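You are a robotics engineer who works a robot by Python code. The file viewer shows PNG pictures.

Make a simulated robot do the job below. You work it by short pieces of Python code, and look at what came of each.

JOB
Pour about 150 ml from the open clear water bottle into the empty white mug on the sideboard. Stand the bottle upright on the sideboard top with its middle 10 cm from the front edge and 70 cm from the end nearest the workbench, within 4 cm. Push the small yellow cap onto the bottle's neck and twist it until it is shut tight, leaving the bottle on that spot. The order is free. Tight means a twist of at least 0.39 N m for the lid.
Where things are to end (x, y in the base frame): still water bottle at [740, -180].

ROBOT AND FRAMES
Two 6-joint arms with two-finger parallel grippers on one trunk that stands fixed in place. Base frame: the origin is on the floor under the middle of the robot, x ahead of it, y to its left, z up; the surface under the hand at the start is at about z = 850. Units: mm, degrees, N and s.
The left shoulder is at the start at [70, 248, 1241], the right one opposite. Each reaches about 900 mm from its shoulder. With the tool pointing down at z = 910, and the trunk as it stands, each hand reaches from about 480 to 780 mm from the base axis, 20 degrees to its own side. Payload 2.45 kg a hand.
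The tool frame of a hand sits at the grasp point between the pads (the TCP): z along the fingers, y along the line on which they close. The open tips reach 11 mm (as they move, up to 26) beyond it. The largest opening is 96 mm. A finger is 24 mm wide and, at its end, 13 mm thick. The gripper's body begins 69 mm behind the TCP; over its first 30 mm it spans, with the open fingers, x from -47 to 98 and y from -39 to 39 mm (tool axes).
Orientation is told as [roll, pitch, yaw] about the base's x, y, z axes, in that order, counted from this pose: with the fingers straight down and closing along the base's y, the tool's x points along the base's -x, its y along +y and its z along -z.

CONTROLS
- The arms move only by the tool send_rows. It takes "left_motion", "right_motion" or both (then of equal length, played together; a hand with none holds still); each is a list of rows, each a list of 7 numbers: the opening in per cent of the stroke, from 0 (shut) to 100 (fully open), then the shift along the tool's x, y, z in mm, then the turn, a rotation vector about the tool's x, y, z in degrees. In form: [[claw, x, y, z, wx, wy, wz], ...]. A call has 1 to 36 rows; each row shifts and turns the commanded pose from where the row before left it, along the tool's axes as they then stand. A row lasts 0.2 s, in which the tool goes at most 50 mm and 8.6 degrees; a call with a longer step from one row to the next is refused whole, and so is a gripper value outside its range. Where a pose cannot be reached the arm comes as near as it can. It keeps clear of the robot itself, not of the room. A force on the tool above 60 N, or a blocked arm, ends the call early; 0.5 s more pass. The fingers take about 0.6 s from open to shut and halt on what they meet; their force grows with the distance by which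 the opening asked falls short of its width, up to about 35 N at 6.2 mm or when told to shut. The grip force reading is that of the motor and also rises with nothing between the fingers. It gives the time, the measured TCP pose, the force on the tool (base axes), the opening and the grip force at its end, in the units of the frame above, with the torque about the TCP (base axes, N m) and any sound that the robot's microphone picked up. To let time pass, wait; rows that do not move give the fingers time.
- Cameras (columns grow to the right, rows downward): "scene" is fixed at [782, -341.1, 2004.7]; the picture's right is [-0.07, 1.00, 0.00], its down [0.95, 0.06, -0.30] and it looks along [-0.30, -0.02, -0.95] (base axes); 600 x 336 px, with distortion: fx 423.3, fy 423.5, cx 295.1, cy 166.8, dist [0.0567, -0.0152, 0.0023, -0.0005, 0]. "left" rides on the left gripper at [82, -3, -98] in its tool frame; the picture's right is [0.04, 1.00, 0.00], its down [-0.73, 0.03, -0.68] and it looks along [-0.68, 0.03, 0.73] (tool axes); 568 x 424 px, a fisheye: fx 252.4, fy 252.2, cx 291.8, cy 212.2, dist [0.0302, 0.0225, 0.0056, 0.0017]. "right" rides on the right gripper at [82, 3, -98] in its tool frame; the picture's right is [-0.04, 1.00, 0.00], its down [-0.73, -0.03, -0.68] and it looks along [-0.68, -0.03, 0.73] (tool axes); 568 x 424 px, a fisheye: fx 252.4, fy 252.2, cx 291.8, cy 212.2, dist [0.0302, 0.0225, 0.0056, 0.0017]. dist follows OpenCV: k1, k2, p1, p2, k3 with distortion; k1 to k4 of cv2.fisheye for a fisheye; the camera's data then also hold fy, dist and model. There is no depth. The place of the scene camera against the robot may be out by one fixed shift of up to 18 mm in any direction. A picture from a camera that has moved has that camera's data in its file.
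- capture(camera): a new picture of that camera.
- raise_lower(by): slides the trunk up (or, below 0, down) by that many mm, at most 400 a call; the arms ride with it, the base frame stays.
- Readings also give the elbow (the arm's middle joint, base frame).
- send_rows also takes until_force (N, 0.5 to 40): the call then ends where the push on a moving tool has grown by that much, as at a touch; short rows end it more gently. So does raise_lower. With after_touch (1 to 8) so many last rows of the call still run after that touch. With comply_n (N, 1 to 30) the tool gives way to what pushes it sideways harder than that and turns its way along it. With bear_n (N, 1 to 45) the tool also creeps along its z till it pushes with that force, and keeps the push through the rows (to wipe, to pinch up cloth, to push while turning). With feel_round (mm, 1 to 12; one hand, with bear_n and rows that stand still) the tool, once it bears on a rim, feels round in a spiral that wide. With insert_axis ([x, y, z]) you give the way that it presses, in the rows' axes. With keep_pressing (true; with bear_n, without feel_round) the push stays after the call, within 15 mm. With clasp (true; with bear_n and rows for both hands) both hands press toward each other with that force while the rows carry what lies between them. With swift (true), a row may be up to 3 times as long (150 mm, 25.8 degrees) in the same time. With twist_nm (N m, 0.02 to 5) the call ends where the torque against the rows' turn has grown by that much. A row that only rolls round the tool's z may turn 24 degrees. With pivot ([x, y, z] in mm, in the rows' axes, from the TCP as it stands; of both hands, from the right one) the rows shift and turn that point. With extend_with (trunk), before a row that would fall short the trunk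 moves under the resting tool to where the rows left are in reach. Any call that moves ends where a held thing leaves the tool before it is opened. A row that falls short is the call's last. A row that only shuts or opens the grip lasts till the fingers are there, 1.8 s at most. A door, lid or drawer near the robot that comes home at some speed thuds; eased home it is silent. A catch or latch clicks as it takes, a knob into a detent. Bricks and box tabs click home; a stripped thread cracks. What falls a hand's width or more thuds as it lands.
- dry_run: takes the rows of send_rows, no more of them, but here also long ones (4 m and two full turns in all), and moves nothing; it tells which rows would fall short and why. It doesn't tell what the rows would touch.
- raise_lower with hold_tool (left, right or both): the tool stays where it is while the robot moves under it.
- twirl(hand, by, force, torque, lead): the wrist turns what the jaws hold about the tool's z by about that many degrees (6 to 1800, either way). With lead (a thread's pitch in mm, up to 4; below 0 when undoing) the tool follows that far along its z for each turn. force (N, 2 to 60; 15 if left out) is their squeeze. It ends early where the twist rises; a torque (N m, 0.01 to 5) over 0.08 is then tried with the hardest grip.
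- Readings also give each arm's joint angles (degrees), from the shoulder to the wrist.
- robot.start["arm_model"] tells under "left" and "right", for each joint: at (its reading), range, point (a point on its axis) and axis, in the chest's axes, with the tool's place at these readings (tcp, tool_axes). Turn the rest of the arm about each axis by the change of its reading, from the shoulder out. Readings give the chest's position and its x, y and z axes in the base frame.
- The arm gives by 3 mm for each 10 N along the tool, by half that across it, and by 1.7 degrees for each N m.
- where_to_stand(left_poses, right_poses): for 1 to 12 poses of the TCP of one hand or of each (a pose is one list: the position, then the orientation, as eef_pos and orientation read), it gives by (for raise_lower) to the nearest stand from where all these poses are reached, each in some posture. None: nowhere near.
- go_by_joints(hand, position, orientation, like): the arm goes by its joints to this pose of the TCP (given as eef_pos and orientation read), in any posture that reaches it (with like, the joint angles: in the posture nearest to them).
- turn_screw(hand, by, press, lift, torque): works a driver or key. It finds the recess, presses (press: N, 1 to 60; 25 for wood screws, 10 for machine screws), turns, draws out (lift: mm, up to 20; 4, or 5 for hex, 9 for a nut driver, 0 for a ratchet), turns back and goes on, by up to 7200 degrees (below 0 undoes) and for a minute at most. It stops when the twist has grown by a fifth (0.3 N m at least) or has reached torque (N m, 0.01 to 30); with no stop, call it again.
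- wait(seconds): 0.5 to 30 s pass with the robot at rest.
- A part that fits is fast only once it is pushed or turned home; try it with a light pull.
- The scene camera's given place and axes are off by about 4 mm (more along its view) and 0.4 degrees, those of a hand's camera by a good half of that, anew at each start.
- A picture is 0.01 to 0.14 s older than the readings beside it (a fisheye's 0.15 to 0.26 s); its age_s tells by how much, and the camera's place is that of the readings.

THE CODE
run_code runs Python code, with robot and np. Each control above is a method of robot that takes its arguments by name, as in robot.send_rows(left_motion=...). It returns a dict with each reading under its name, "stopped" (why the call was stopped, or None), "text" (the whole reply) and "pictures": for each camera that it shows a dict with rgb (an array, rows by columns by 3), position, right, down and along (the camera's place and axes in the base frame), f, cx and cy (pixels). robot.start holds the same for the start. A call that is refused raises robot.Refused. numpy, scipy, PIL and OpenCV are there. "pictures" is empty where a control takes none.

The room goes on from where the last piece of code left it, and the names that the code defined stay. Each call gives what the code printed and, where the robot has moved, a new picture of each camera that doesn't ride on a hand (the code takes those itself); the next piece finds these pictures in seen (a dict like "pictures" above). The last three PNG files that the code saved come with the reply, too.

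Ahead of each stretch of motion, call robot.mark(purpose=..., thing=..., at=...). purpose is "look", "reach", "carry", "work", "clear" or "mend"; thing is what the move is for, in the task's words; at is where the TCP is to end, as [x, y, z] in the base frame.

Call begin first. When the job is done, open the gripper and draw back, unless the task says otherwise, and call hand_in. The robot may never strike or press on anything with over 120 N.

Request:
begin()

```text
The code runs in /workdir/runs/start0.
t: 0.0
left_eef_pos: [679.5, 248.0, 1186.8]
left_orientation: [0.0, -0.1, 0.0]
left_contact_force: [0.6, -0.5, 0.3]
left_ft_torque: [-0.01, -0.01, 0.01]
left_grip_width: 95.8
left_grasp_force: 0.0
left_joint angles: [132.1, 0.0, 0.0, 61.2, 0.0, -70.6, 0.0]
left_elbow: [369.5, 248.0, 1471.1]
right_eef_pos: [564.1, -249.3, 1188.7]
right_orientation: [0.1, 0.1, 0.0]
right_contact_force: [-0.2, -0.3, 0.2]
right_ft_torque: [0.0, 0.03, -0.02]
right_grip_width: 95.9
right_grasp_force: 0.1
right_joint angles: [150.0, 0.0, 0.0, 94.9, 0.0, -54.9, 0.0]
right_elbow: [283.5, -250.5, 1552.8]
trunk travel left (down, up): [-725.0, 115.0]
chest position: [5.1, 0.2, 1240.3]
chest axes: [[1.0, 0.0, -0.0044], [0.0, 1.0, 0.0], [0.0044, 0.0, 1.0]]
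at 0 s; pictures: scene
```

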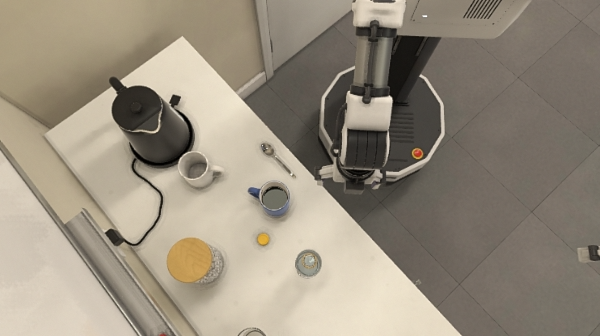

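```python
import numpy as np, cv2
from PIL import Image
print(robot.start.keys())
for k,v in robot.start.items():
    if k not in('pictures',): print(k, v)
pics={}
for c in ['scene','left','right']:
    r=robot.capture(camera=c)
    p=r['pictures'][c]; pics[c]=p
    print({k:v for k,v in p.items() if k!='rgb'})
    im=Image.fromarray(p['rgb']); im=im.resize((im.width*2+im.width//2,im.height*2+im.height//2),Image.LANCZOS); im.save(f'{c}0.png')
```

```text
dict_keys(['stopped', 'text', 't', 'left_eef_pos', 'left_orientation', 'left_contact_force', 'left_ft_torque', 'left_grip_width', 'left_grasp_force', 'left_joint angles', 'left_elbow', 'right_eef_pos', 'right_orientation', 'right_contact_force', 'right_ft_torque', 'right_grip_width', 'right_grasp_force', 'right_joint angles', 'right_elbow', 'trunk travel left (down, up)', 'chest position', 'chest axes', 'pictures', 'arm_model'])
stopped None
text t: 0.0
left_eef_pos: [679.5, 248.0, 1186.8]
left_orientation: [0.0, -0.1, 0.0]
left_contact_force: [0.6, -0.5, 0.3]
left_ft_torque: [-0.01, -0.01, 0.01]
left_grip_width: 95.8
left_grasp_force: 0.0
left_joint angles: [132.1, 0.0, 0.0, 61.2, 0.0, -70.6, 0.0]
left_elbow: [369.5, 248.0, 1471.1]
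right_eef_pos: [564.1, -249.3, 1188.7]
right_orientation: [0.1, 0.1, 0.0]
right_contact_force: [-0.2, -0.3, 0.2]
right_ft_torque: [0.0, 0.03, -0.02]
right_grip_width: 95.9
right_grasp_force: 0.1
right_joint angles: [150.0, 0.0, 0.0, 94.9, 0.0, -54.9, 0.0]
right_elbow: [283.5, -250.5, 1552.8]
trunk travel left (down, up): [-725.0, 115.0]
chest position: [5.1, 0.2, 1240.3]
chest axes: [[1.0, 0.0, -0.0044], [0.0, 1.0, 0.0], [0.0044, 0.0, 1.0]]
t 0.0
left_eef_pos [679.5, 248.0, 1186.8]
left_orientation [0.0, -0.1, 0.0]
left_contact_force [0.6, -0.5, 0.3]
left_ft_torque [-0.01, -0.01, 0.01]
left_grip_width 95.8
left_grasp_force 0.0
left_joint angles [132.1, 0.0, 0.0, 61.2, 0.0, -70.6, 0.0]
left_elbow [369.5, 248.0, 1471.1]
right_eef_pos [564.1, -249.3, 1188.7]
right_orientation [0.1, 0.1, 0.0]
right_contact_force [-0.2, -0.3, 0.2]
right_ft_torque [0.0, 0.03, -0.02]
right_grip_width 95.9
right_grasp_force 0.1
right_joint angles [150.0, 0.0, 0.0, 94.9, 0.0, -54.9, 0.0]
right_elbow [283.5, -250.5, 1552.8]
trunk travel left (down, up) [-725.0, 115.0]
chest position [5.1, 0.2, 1240.3]
chest axes [[1.0, 0.0, -0.0044], [0.0, 1.0, 0.0], [0.0044, 0.0, 1.0]]
arm_model {'left': {'at': [132.1, 0.0, 0.0, 61.19, 0.04, -70.61, -0.05], 'range': [[-66.0, 170.0], [-23.0, 147.0], [0.0, 0.0], [2.0, 144.0], [-164.0, 164.0], [-115.0, 115.0], [-172.0, 172.0]], 'point': [[64.6, 175.9, 0.5], [64.6, 248.3, 0.5], [147.9, 248.3, 76.5], [363.2, 248.3, 230.8], [467.5, 248.3, 227.9], [667.7, 248.3, 159.6], [668.3, 248.2, 104.6]], 'axis': [[0.0, -1.0, 0.0], [-0.6736, 0.0, 0.7391], [0.0, 0.0, 0.0], [0.0, 1.0, 0.0], [-0.9464, 0.0, 0.3229], [0.0002, -1.0, 0.0007], [-0.0096, 0.0007, 1.0]], 'slides': [False, False, False, False, False, False, False], 'tcp': [669.7, 248.1, -47.0], 'tool_axes': [[-1.0, 0.0006, -0.0096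], [0.0006, 1.0, -0.0007], [0.0096, -0.0007, -1.0]]}, 'right': {'at': [150.02, 0.01, 0.0, 94.88, -0.01, -54.94, 0.0], 'range': [[-66.0, 170.0], [-23.0, 147.0], [0.0, 0.0], [2.0, 144.0], [-164.0, 164.0], [-115.0, 115.0], [-172.0, 172.0]], 'point': [[64.6, -175.9, 0.5], [64.6, -248.2, 0.5], [120.5, -248.2, 98.4], [277.9, -248.2, 311.5], [377.5, -248.2, 280.4], [551.6, -248.2, 160.2], [552.0, -248.2, 105.2]], 'axis': [[0.0, -1.0, 0.0], [0.8683, 0.0, -0.496], [0.0, 0.0, 0.0], [0.0, 1.0, 0.0001], [0.823, 0.0, -0.568], [0.0, -1.0, 0.0], [0.0078, 0.0, -1.0]], 'slides': [False, False, False, False, False, False, False], 'tcp': [553.2, -248.2, -46.4], 'tool_axes': [[-1.0, 0.0, -0.0078], [0.0, 1.0, 0.0], [0.0078, 0.0, -1.0]]}}
{'position': array([ 782. , -341.1, 2004.7]), 'right': array([-0.0654,  0.9979,  0.    ]), 'down': array([ 0.9524,  0.0624, -0.2984]), 'along': array([-0.2977, -0.0195, -0.9545]), 'f': 423.3, 'cx': 295.1, 'cy': 166.8, 'fy': 423.5, 'dist': array([ 0.0567, -0.0152,  0.0023, -0.0005,  0.    ]), 'model': 'radial', 'age_s': 0.075}
{'position': array([ 599.6,  245.5, 1283.7]), 'right': array([-3.980e-02,  9.992e-01, -2.000e-04]), 'down': array([0.7335, 0.0293, 0.6791]), 'along': array([ 0.6786,  0.0269, -0.7341]), 'f': 252.4, 'cx': 291.8, 'cy': 212.2, 'fy': 252.2, 'dist': array([0.0302, 0.0225, 0.0056, 0.0017]), 'model': 'fisheye', 'age_s': 0.217}
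{'position': array([ 481.8, -246.6, 1287.1]), 'right': array([0.0401, 0.9992, 0.001 ]), 'down': array([ 0.7339, -0.0301,  0.6786]), 'along': array([ 0.678 , -0.0266, -0.7346]), 'f': 252.4, 'cx': 291.8, 'cy': 212.2, 'fy': 252.2, 'dist': array([0.0302, 0.0225, 0.0056, 0.0017]), 'model': 'fisheye', 'age_s': 0.17}
at 0 s; pictures: scene0.png, left0.png, right0.png
```

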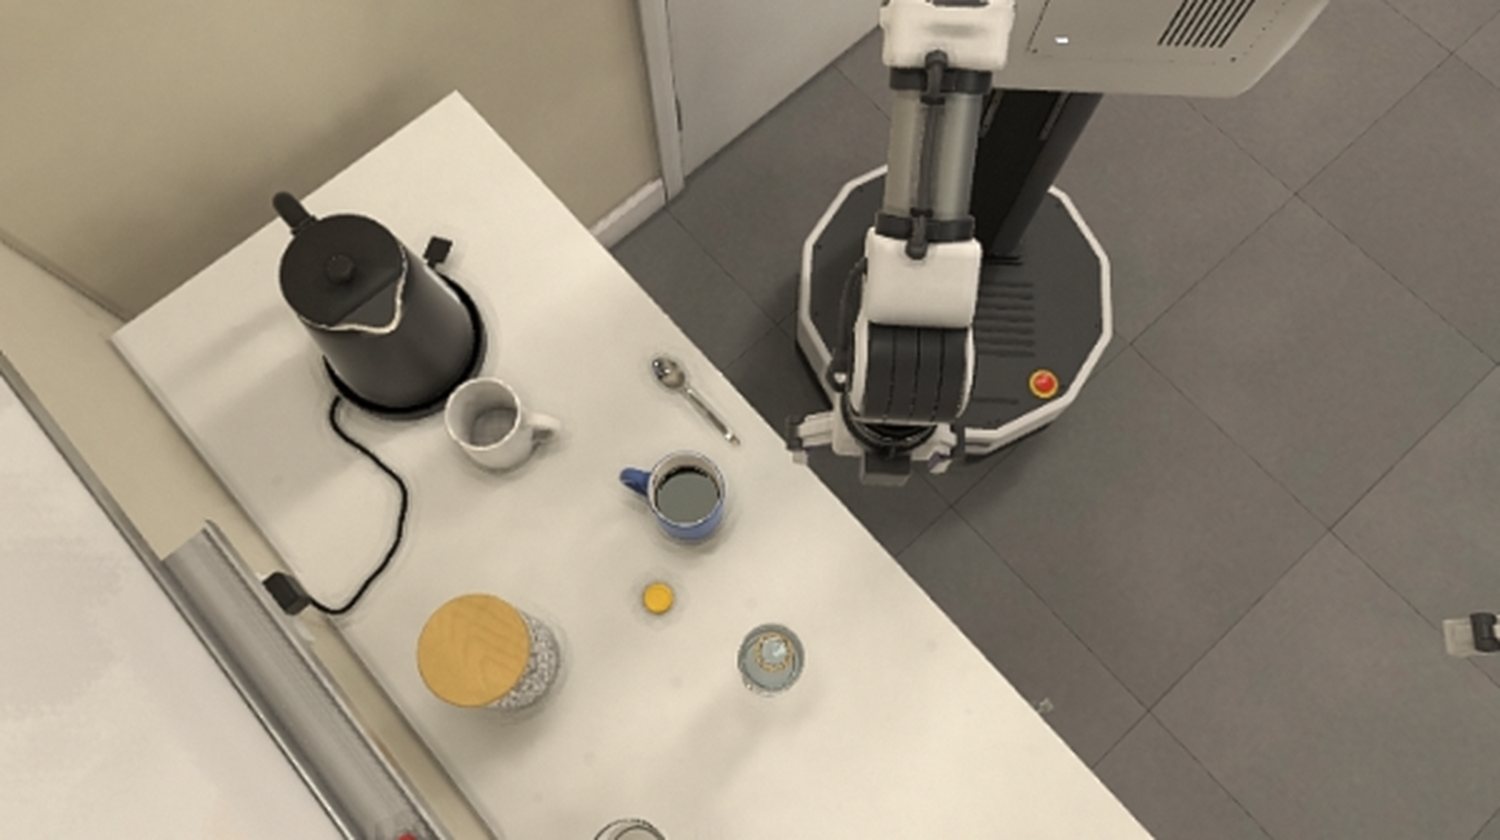

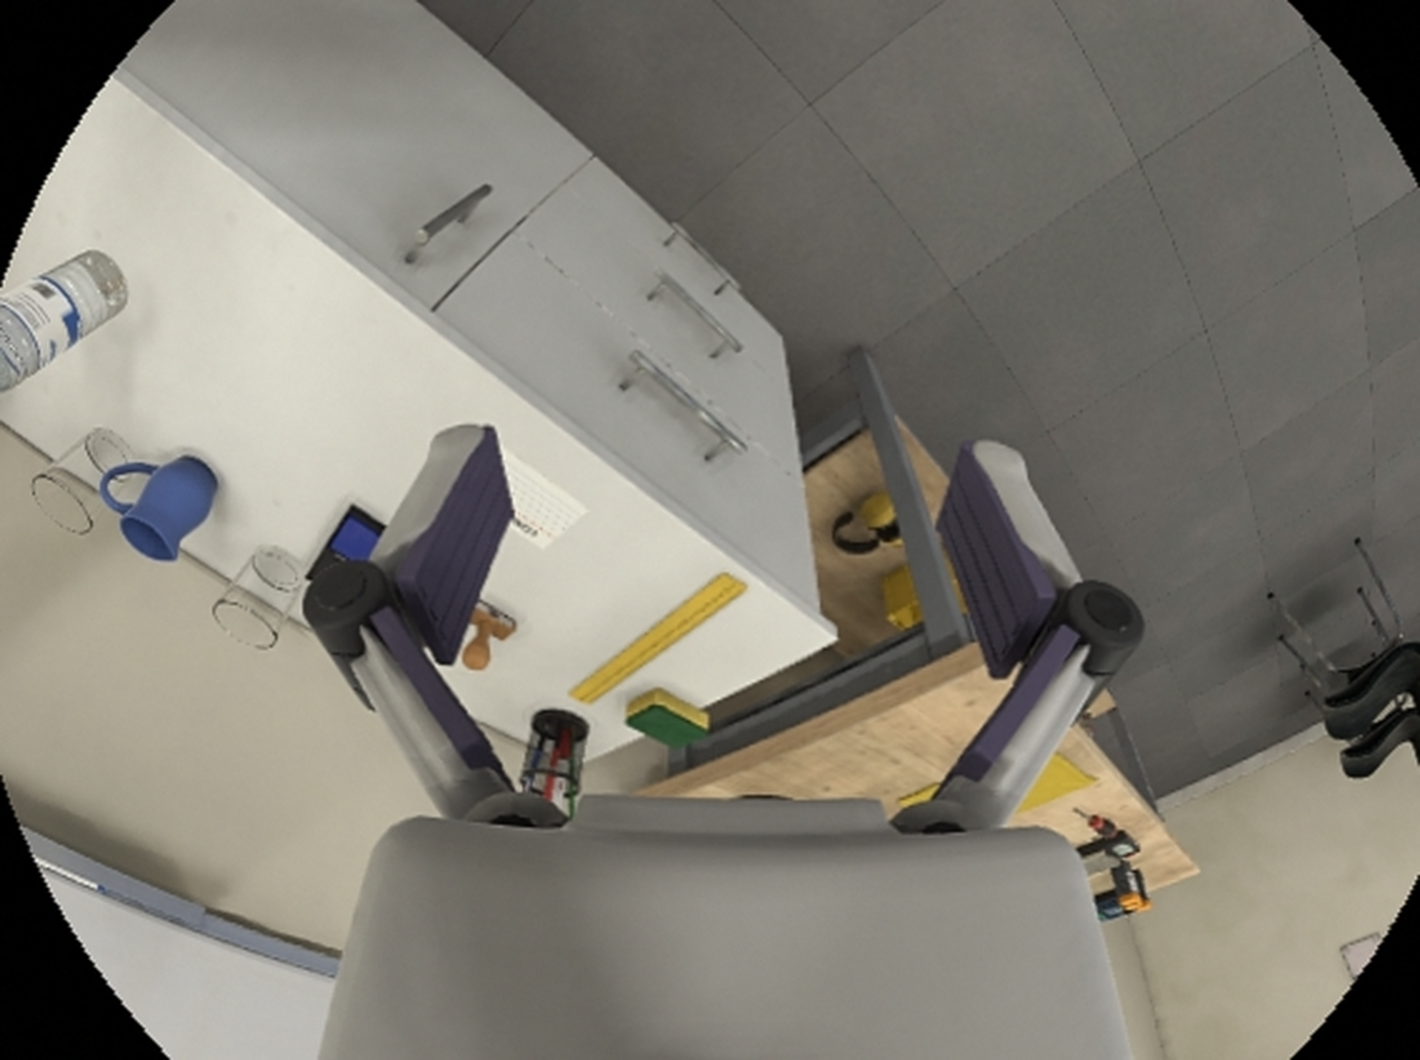

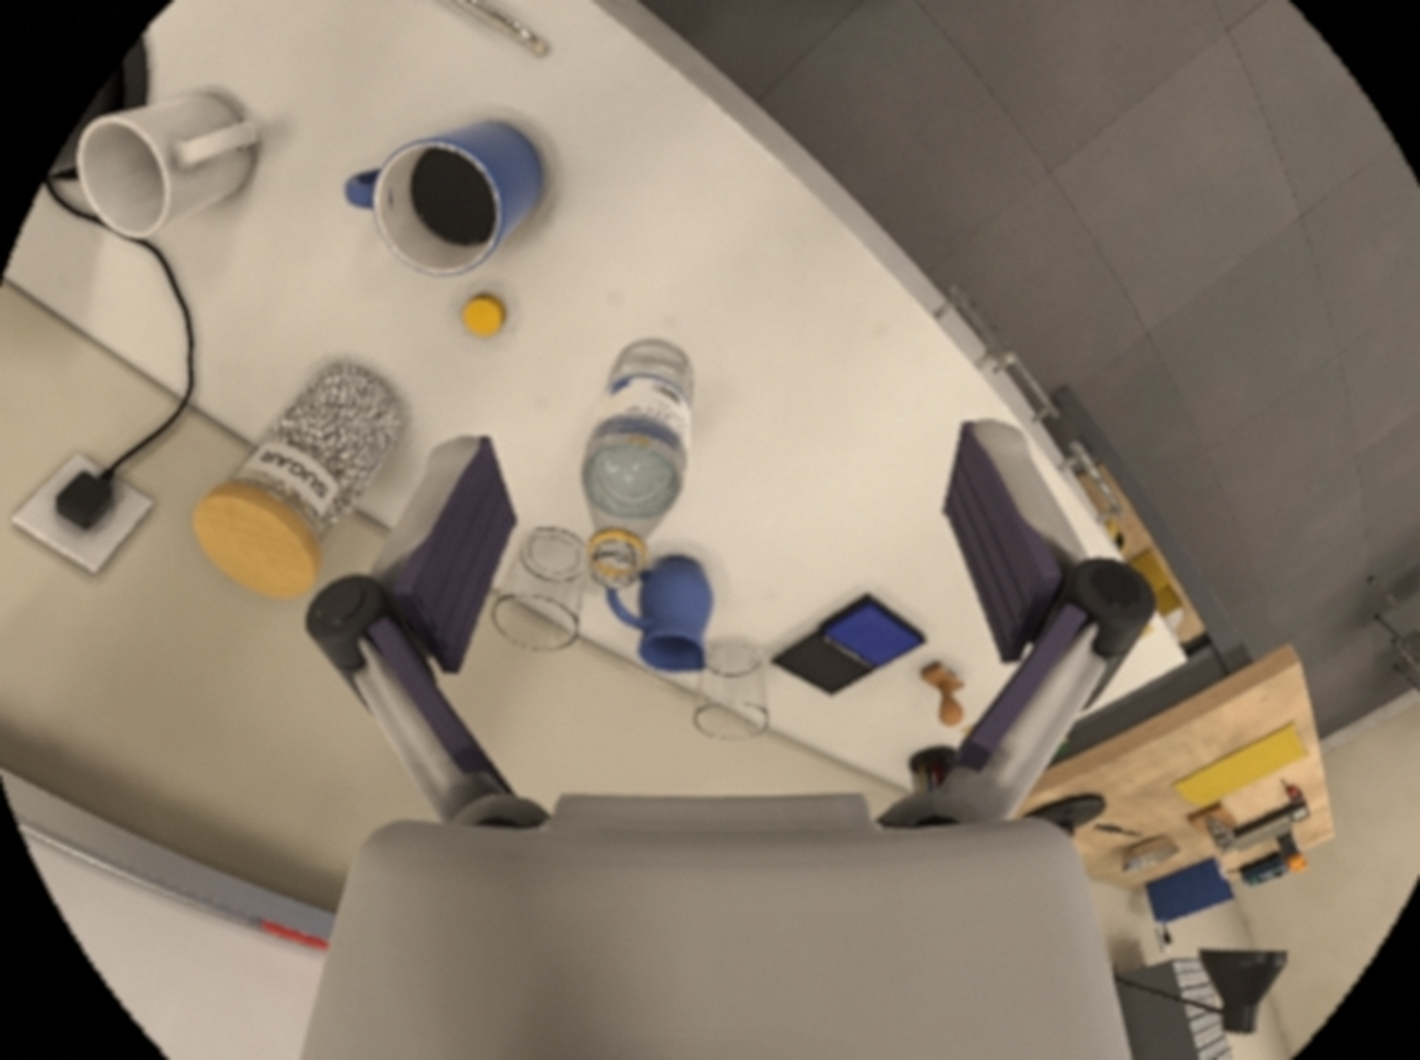

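```python
from scipy.spatial.transform import Rotation as Rot
from scipy.optimize import least_squares
np.set_printoptions(precision=2,suppress=True,linewidth=160)
def KD(p):
    return np.array([[p['f'],0,p['cx']],[0,p['fy'],p['cy']],[0,0,1.]]), np.array(p['dist'],float)
def CR(p):
    return np.array([p['right'],p['down'],p['along']],float).T
def ray(p,u,v):
    K,D=KD(p); pt=np.array([[[u,v]]],float)
    if p['model']=='fisheye':
        xd=(u-K[0,2])/K[0,0]; yd=(v-K[1,2])/K[1,1]; td=np.hypot(xd,yd); t=td
        for _ in range(30):
            f=t*(1+D[0]*t**2+D[1]*t**4+D[2]*t**6+D[3]*t**8)-td
            t-=f/(1+3*D[0]*t**2+5*D[1]*t**4+7*D[2]*t**6+9*D[3]*t**8)
        d=np.array([xd/td*np.sin(t),yd/td*np.sin(t),np.cos(t)]) if td>1e-9 else np.array([0,0,1.])
    else:
        x,y=cv2.undistortPoints(pt,K,D)[0,0]; d=np.array([x,y,1.])
    d=CR(p)@d; return d/np.linalg.norm(d)
def proj(p,X):
    X=np.atleast_2d(np.array(X,float)); K,D=KD(p)
    c=(X-p['position'])@CR(p)
    if p['model']=='fisheye':
        r=np.hypot(c[:,0],c[:,1]); t=np.arctan2(r,c[:,2]); td=t*(1+D[0]*t**2+D[1]*t**4+D[2]*t**6+D[3]*t**8)
        return np.c_[K[0,0]*td*c[:,0]/r+K[0,2],K[1,1]*td*c[:,1]/r+K[1,2]]
    return cv2.projectPoints(c,np.zeros(3),np.zeros(3),K,D)[0][:,0]
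def onz(p,u,v,z):
    d=ray(p,u,v); o=np.array(p['position']); return o+d*(z-o[2])/d[2]
def tri(*obs):
    A=np.zeros((3,3));b=np.zeros(3)
    for p,u,v in obs:
        d=ray(p,u,v);M=np.eye(3)-np.outer(d,d);A+=M;b+=M@p['position']
    X=np.linalg.solve(A,b)
    return X,[float(np.linalg.norm(np.cross(X-p['position'],ray(p,u,v)))) for p,u,v in obs]
from PIL import ImageDraw
def crop(p,box,s,name,marks=None,grid=10):
    x0,y0,x1,y1=box
    im=Image.fromarray(p['rgb']).crop(box).resize(((x1-x0)*s,(y1-y0)*s),Image.BICUBIC)
    d=ImageDraw.Draw(im)
    if grid:
        for x in range((x0//grid+1)*grid,x1,grid):
            X=(x-x0+.5)*s; d.line([X,0,X,8],fill='red'); d.text((X+2,8),str(x),fill='red')
        for y in range((y0//grid+1)*grid,y1,grid):
            Y=(y-y0+.5)*s; d.line([0,Y,8,Y],fill='red'); d.text((10,Y-4),str(y),fill='red')
    for m in (marks or []):
        col=m[1]; uv=proj(p,m[0])
        for u,v in uv:
            X=(u-x0+.5)*s;Y=(v-y0+.5)*s; d.ellipse([X-1.2,Y-1.2,X+1.2,Y+1.2],fill=col)
    if name: im.save(name)
    return im
def circ(c,r,n=48):
    a=np.linspace(0,2*np.pi,n,endpoint=False); return np.c_[c[0]+r*np.cos(a),c[1]+r*np.sin(a),np.full(n,c[2])]
S0,L0,R0=pics['scene'],pics['left'],pics['right']
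crop(S0,(160,130,340,300),7,'a.png')
crop(R0,(10,10,310,260),5,'b.png')
crop(L0,(0,70,100,200),8,'c.png')
print('cap',tri((S0,263,239),(R0,193.3,126)))
print('neck',tri((S0,309.3,261),(R0,246.5,223)))
for uv in [(182,36),(44,134),(460,335),(300,165)]: print(onz(S0,*uv,850))
print(onz(L0,334,253,850), onz(L0,200,125+30,850))
```

```text
cap (array([ 638.6 , -431.29,  881.91]), [4.865932699366541, 4.865932699366505])
neck (array([ 700.79, -313.8 , 1066.64]), [1.9281071562199155, 1.9281071562199061])
[  15.79 -746.73  850.  ]
[  369.48 -1091.78   850.  ]
[834.34  76.44 850.  ]
[ 415.56 -351.05  850.  ]
[1151.77  385.94  850.  ] [849.94  69.11 850.  ]
at 0 s; pictures: a.png, b.png, c.png
```

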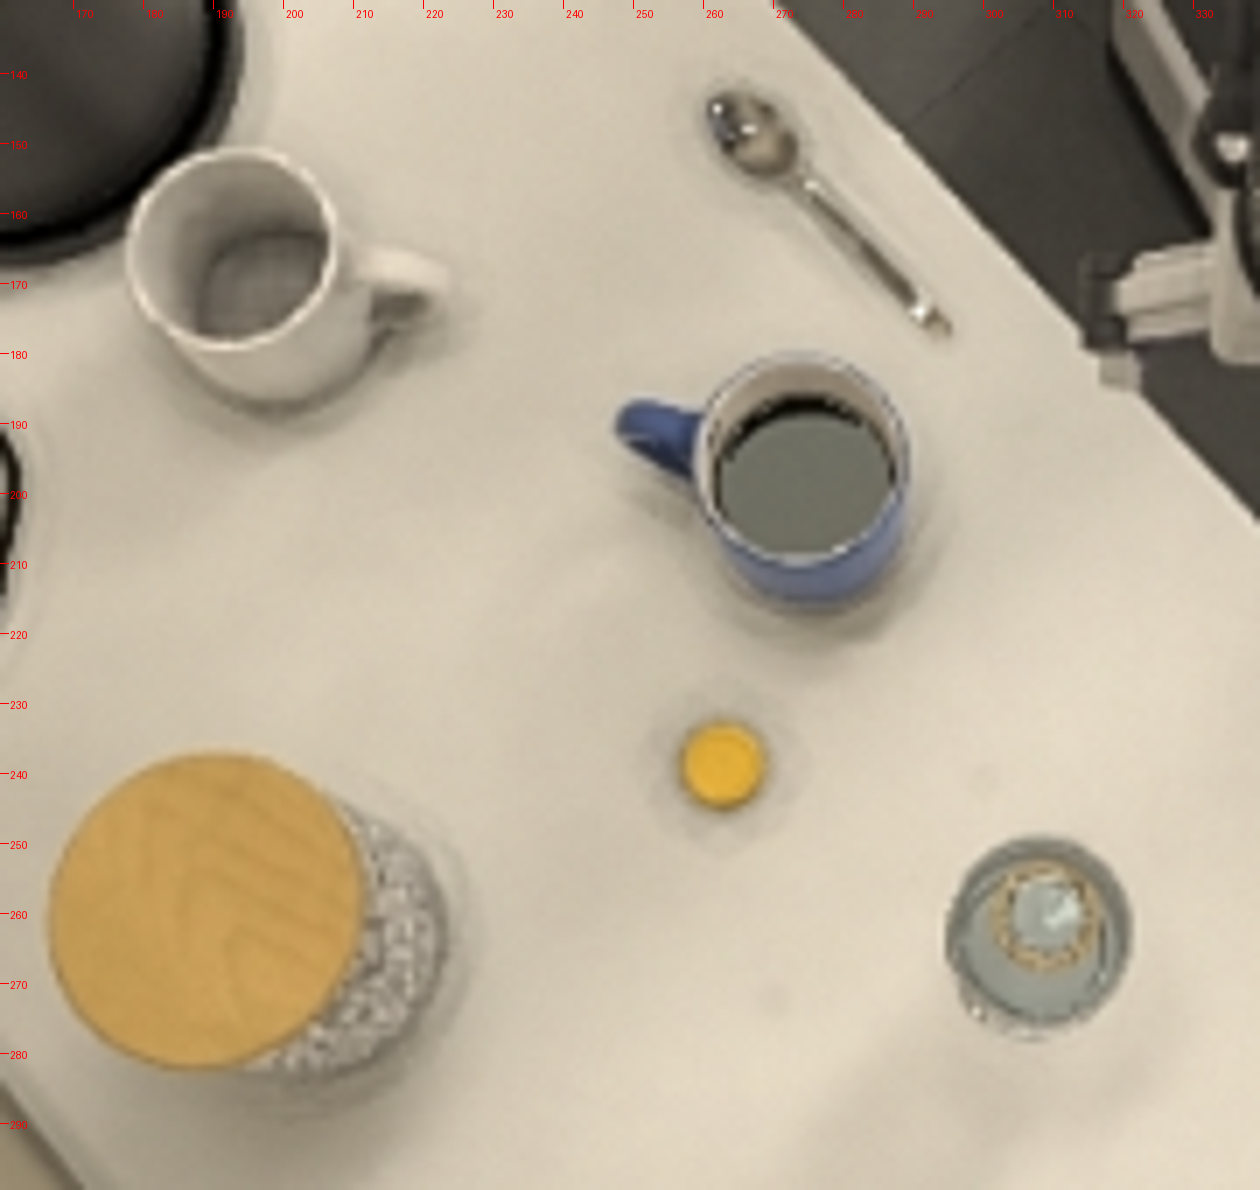

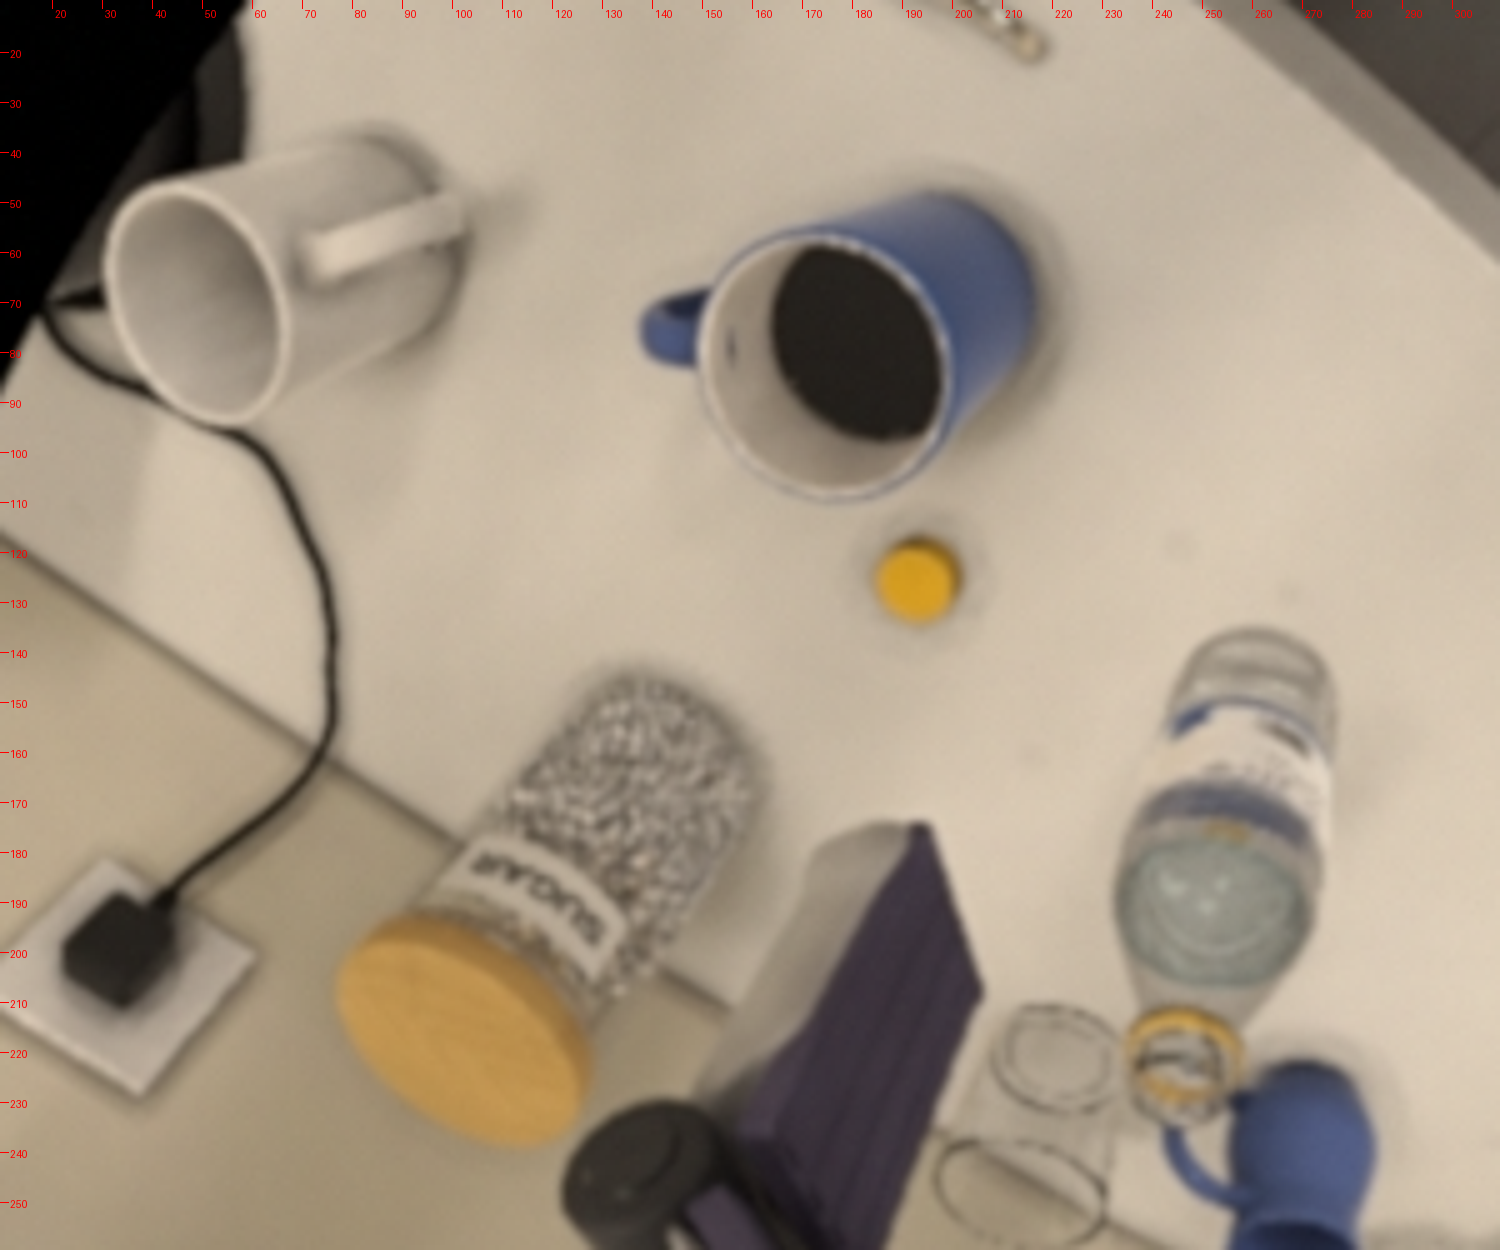

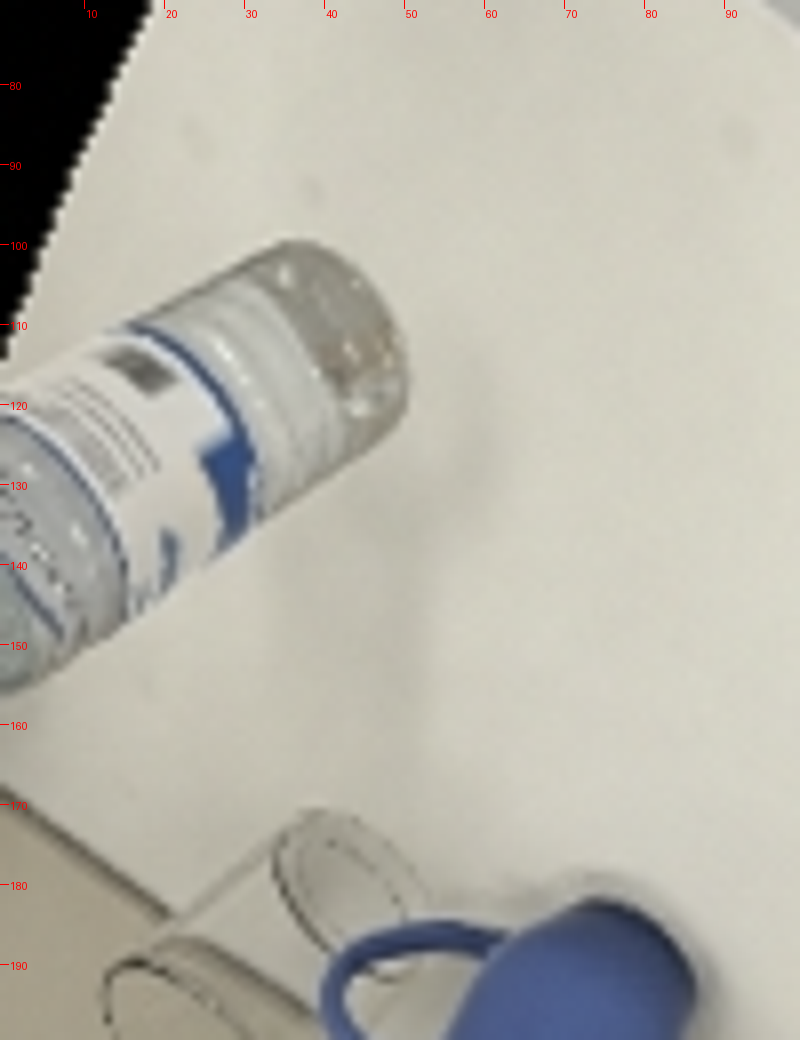

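```python
crop(R0,(290,215,500,320),7,'a.png')
crop(L0,(100,170,350,320),6,'b.png')
crop(R0,(215,125,295,245),11,'c.png',grid=5)
```

```text
at 0 s; pictures: a.png, b.png, c.png
```

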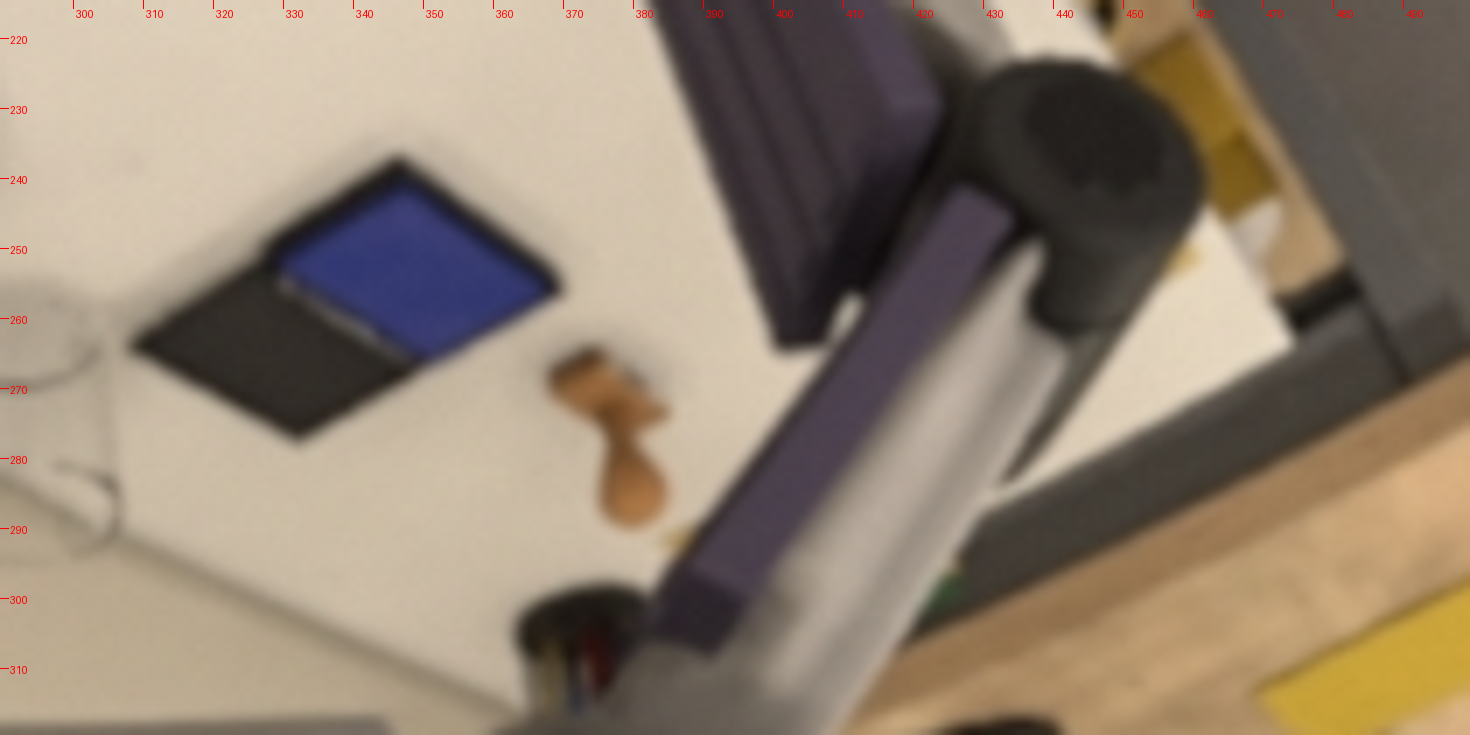

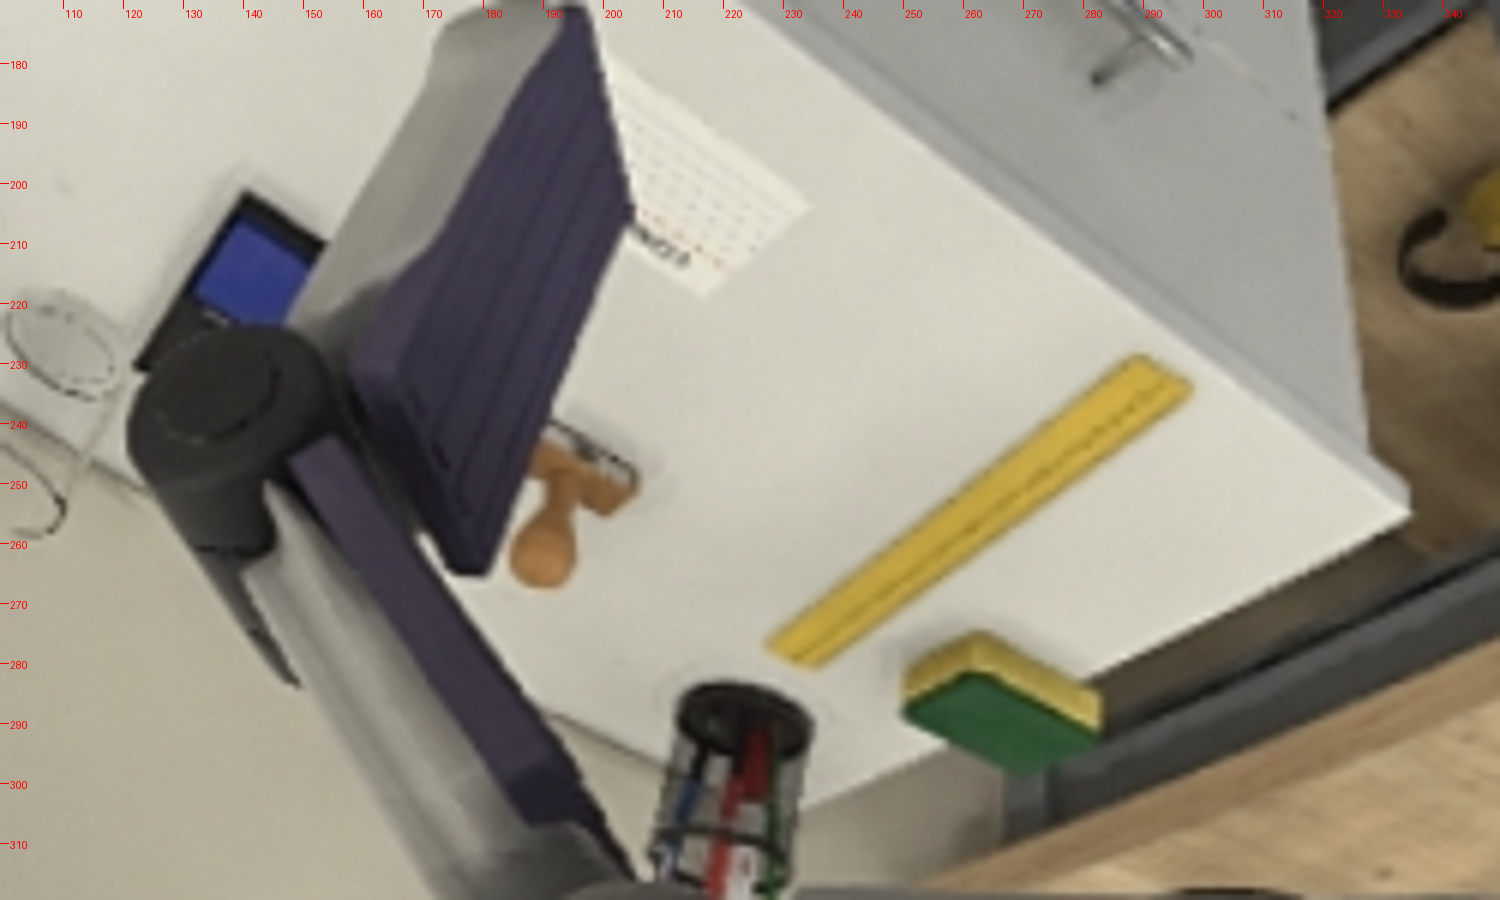

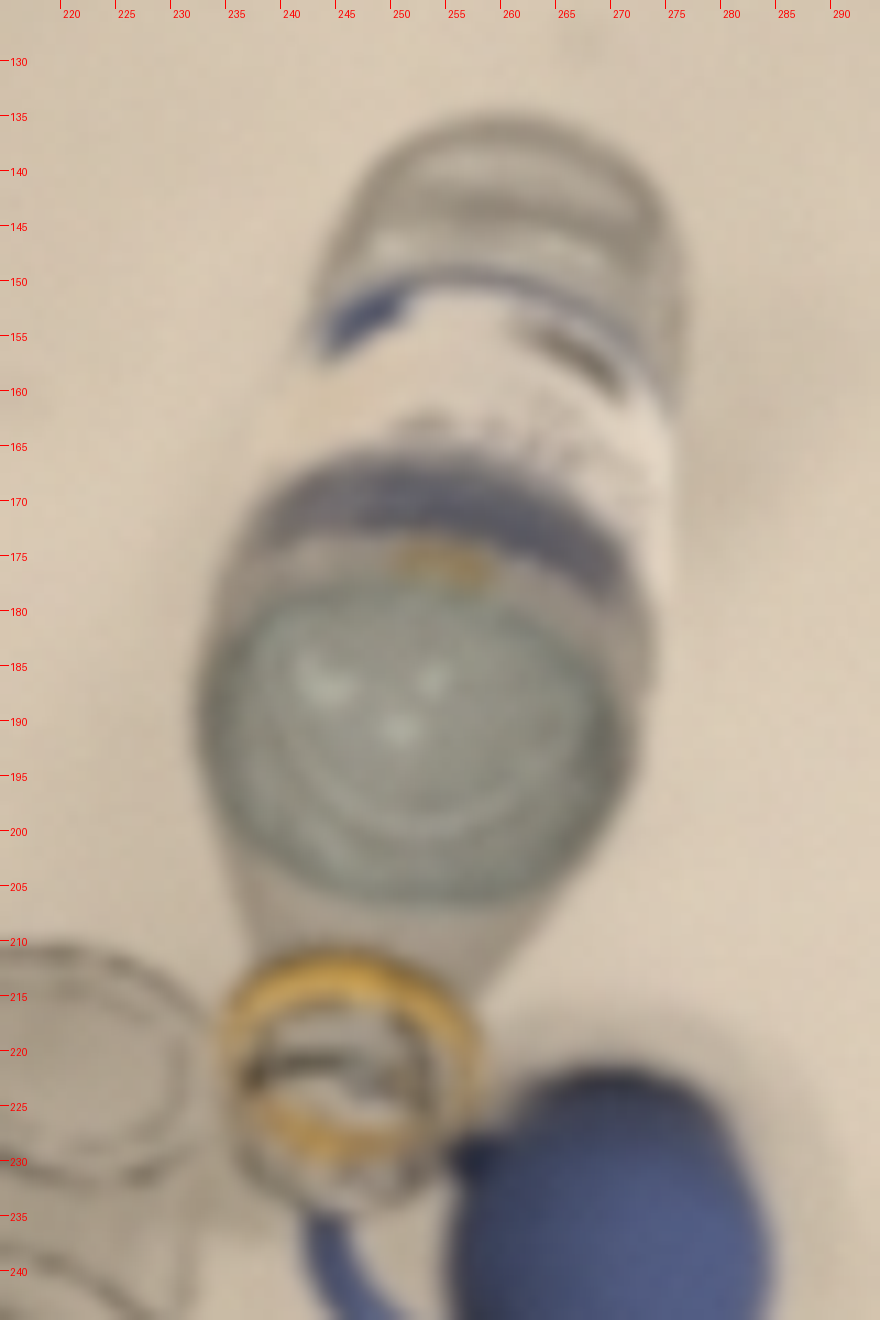

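```python
print('corner',tri((R0,474.3,264),(L0,334.5,255)))
print('spot',tri((R0,308.5,237.5),(L0,110,200)))
print('padcorner',tri((R0,346.5,236.5),(L0,140.5,201)))
print('padcorner2',tri((R0,308,264),(L0,121.7,230.5)))
print('knob',tri((R0,380,285),(L0,190,262)))
print('spotA',tri((R0,245.5,118),(L0,24.5,86.5)), tri((R0,245.5,118),(S0,300,240.7)))
print('spotB',tri((R0,267.5,128),(L0,38.5,93)))
print('spotC',tri((R0,216,160.3),(S0,270,272)), onz(R0,216,160.3,850), onz(S0,270,272,850))
print('spoon',tri((R0,216,19),(S0,293.5,176)), onz(R0,216,19,852), onz(S0,293.5,176,852))
print('cap',onz(R0,192.7,126.3,865),onz(S0,262.8,238.7,865))
def fitcirc(obs,x0,fixz=None,shift=None):
    def res(x):
        r=[]
        for p,pts in obs:
            for u,v in pts:
                z=x[2] if fixz is None else fixz
                X=onz(p,u,v,z); r.append(np.hypot(*(X[:2]-x[:2]))-x[3])
        return r
    s=least_squares(res,x0); return s.x,np.std(s.fun)
wR=[(45,47),(36,50.5),(31.5,61),(33,74),(40,87),(48,92.8),(55,94),(62.5,90),(66.3,79),(65,67),(60,56.5),(52,49)]
wS=[(194,151),(186,153.5),(180,159),(178,166),(180,173.5),(186,178),(192,179),(200,176.5),(205.5,171),(207.3,163),(205,156.5),(200,152)]
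for z in (930,940,950,960):
    print(z,fitcirc([(R0,wR)],[450,-600,z,40],z),fitcirc([(S0,wS)],[450,-600,z,40],z))
```

```text
corner (array([1160.02,  387.82,  854.14]), [2.732689414638375, 2.732689414637975])
spot (array([ 979.64, -222.21,  846.72]), [0.6770544885929124, 0.6770544885926422])
padcorner (array([ 979.58, -121.29,  848.28]), [0.5193774255765572, 0.5193774255765817])
padcorner2 (array([1081.42, -223.49,  860.62]), [0.20427043439169637, 0.20427043439156695])
knob (array([1138.95,   -5.66,  909.92]), [1.1879670580572719, 1.1879670580574775])
spotA (array([ 651.58, -338.92,  844.52]), [1.4504683730386805, 1.4504683730387005]) (array([ 635.11, -334.48,  880.35]), [3.6604198217049113, 3.6604198217050326])
spotB (array([ 673.35, -299.51,  846.6 ]), [0.8654119114590072, 0.8654119114588051])
spotC (array([ 719.35, -406.84,  872.79]), [3.9597980091629914, 3.9597980091628227]) [ 734.08 -411.8   850.  ] [ 716.27 -411.78  850.  ]
spoon (array([ 465.16, -361.  ,  884.46]), [7.903573422527743, 7.903573422527935]) [ 469.61 -363.68  852.  ] [ 450.02 -367.39  852.  ]
cap [ 648.16 -435.88  865.  ] [ 632.81 -437.33  865.  ]
930 (array([ 478.69, -647.71,  931.16,   40.26]), np.float64(0.4280738792541758)) (array([ 459.15, -634.53,  962.33,   38.84]), np.float64(0.5047315602516153))
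940 (array([ 478.78, -636.48,  944.65,   39.13]), np.float64(0.41608637171464835)) (array([ 462.15, -631.8 ,  939.98,   38.48]), np.float64(0.5000350722978368))
950 (array([ 478.87, -625.25,  958.92,   38.  ]), np.float64(0.4040988646063275)) (array([ 465.16, -629.07,  949.21,   38.12]), np.float64(0.49533858434504635))
960 (array([ 478.95, -614.02, -295.73,   36.88]), np.float64(0.392111357506278)) (array([ 468.16, -626.34,  995.57,   37.75]), np.float64(0.4906420963926146))
at 0 s; pictures: none, as the robot has not moved
```

```python
SH=np.array([16.5,2.0,0])
def fixS(p):
    q=dict(p); q['position']=np.array(p['position'])+SH; return q
S=fixS(S0)
print('ring',tri((S,309,260.3),(R0,246.5,221)))
print('mouth',tri((S,309.2,260),(R0,245,226)))
print('base',onz(R0,260,150,849),onz(L0,39,113,849),onz(S,306.5,265,849))
bR=[(175,56),(163,58.5),(153,67),(149.5,79),(153,93),(163,104.5),(176,109),(188,106),(196.5,98),(199.5,86),(196,73),(187,61)]
bS=[(274,180),(266,182),(260.5,188),(259,195),(261,203),(266.5,208.3),(274,210),(282,208),(287.5,202),(289.3,195),(287,187),(281,181.7)]
print('blue',fitcirc([(R0,bR),(S,bS)],[550,-400,945,40]))
print('white',fitcirc([(R0,wR),(S,wS)],[480,-630,945,40]))
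jS=[(191,237),(178,240.5),(169.5,249),(166.5,261),(170,273),(178,280),(188,282.3),(200,279),(208.5,270),(211.5,259),(208.5,248),(201,240)]
jR=[(77,210),(79,219),(88,229),(100,236.5),(112,239),(122,235),(126,226),(122,215),(113,205),(100,198.5),(88,198),(80,202)]
print('jar',fitcirc([(R0,jR),(S,jS)],[730,-600,1000,50]))
print('bluehandle',tri((S,248,190),(R0,138,76)))
print('whitehandle',tri((S,223,169),(R0,78,60)))
crop(S,(90,60,230,200),8,'a.png')
for z in (849,870): print(onz(S,161,134,z),onz(S,194,134,z),onz(S,161,166,z))
for z in (1040,1070,1100): print(onz(S,136,108,z),onz(S,112,107,z),onz(S,158,132,z))
```

```text
ring (array([ 713.61, -314.98, 1050.86]), [1.0660487685880904, 1.066048768588202])
mouth (array([ 713.63, -315.29, 1060.23]), [1.5503660270299484, 1.5503660270298625])
base [ 717.53 -318.1   849.  ] [ 718.11 -323.13  849.  ] [ 708.58 -314.6   849.  ]
blue (array([ 547.38, -410.15,  948.98,   38.54]), np.float64(1.0404566657038512))
white (array([ 479.81, -628.25,  946.98,   38.28]), np.float64(0.8529919489276946))
jar (array([ 724.73, -583.71, 1030.18,   51.02]), np.float64(3.185903924911759))
bluehandle (array([ 530.8 , -481.9 ,  918.41]), [1.1839377532057747, 1.1839377532057647])
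whitehandle (array([ 483.86, -548.64,  955.51]), [5.623422222379515, 5.623422222379517])
[ 363.4  -759.21  849.  ] [ 357.04 -663.97  849.  ] [ 460.34 -743.65  849.  ]
[ 371.31 -751.57  870.  ] [ 365.07 -658.07  870.  ] [ 466.48 -736.29  870.  ]
[ 370.91 -761.62 1040.  ] [ 372.29 -820.29 1040.  ] [ 430.6  -697.81 1040.  ]
[ 384.2  -748.48 1070.  ] [ 385.55 -805.33 1070.  ] [ 442.05 -686.66 1070.  ]
[ 397.5  -735.34 1100.  ] [ 398.8  -790.37 1100.  ] [ 453.49 -675.5  1100.  ]
at 0 s; pictures: a.png
```

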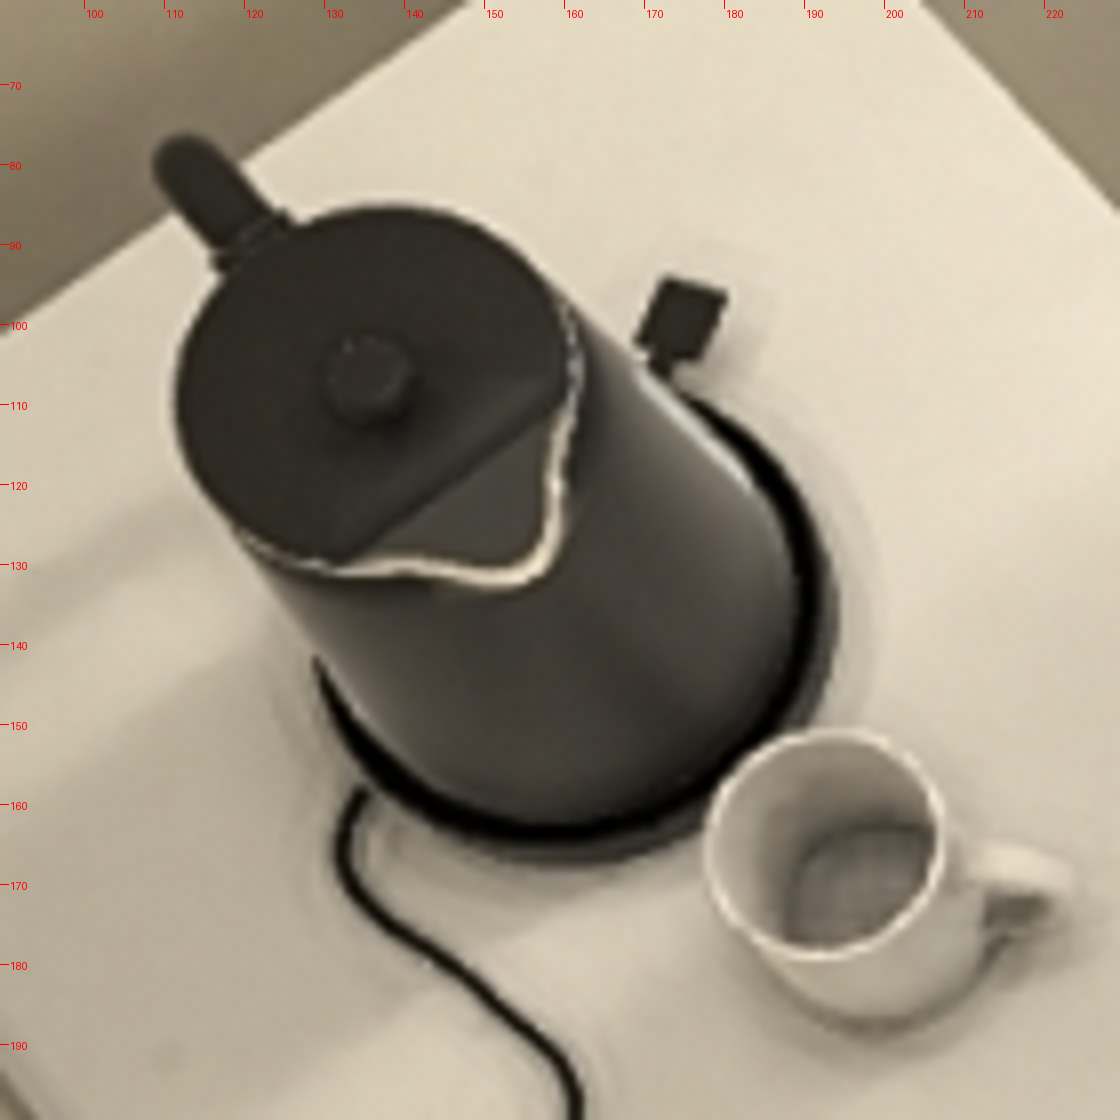

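```python
B=np.array([715.5,-317.]); ZT=849
prof=[(0,27),(8,31.5),(50,31.5),(105,31.5),(135,31.5),(160,27),(180,19),(193,13),(200,16),(214,13)]
mk=[(circ([*B,ZT+h],r,60),c) for (h,r),c in zip(prof,['red','green','blue','cyan','magenta','yellow','red','green','blue','cyan'])]
crop(R0,(215,125,295,245),11,'a.png',mk,grid=5)
crop(L0,(0,85,70,175),12,'b.png',mk,grid=5)
jm=[(circ([735,-585,z],r,60),'red') for z,r in [(849,50),(1020,52)]]+[(circ([480,-628.5,z],r,60),'red') for z,r in [(849,40),(947,40)]]+[(circ([547,-410,z],r,60),'red') for z,r in [(849,40),(947,40)]]+[(circ([648.5,-436,z],r,30),'red') for z,r in [(849,15.5),(864,15.5)]]
crop(R0,(10,10,310,260),5,'c.png',jm)
```

```text
at 0 s; pictures: a.png, b.png, c.png
```

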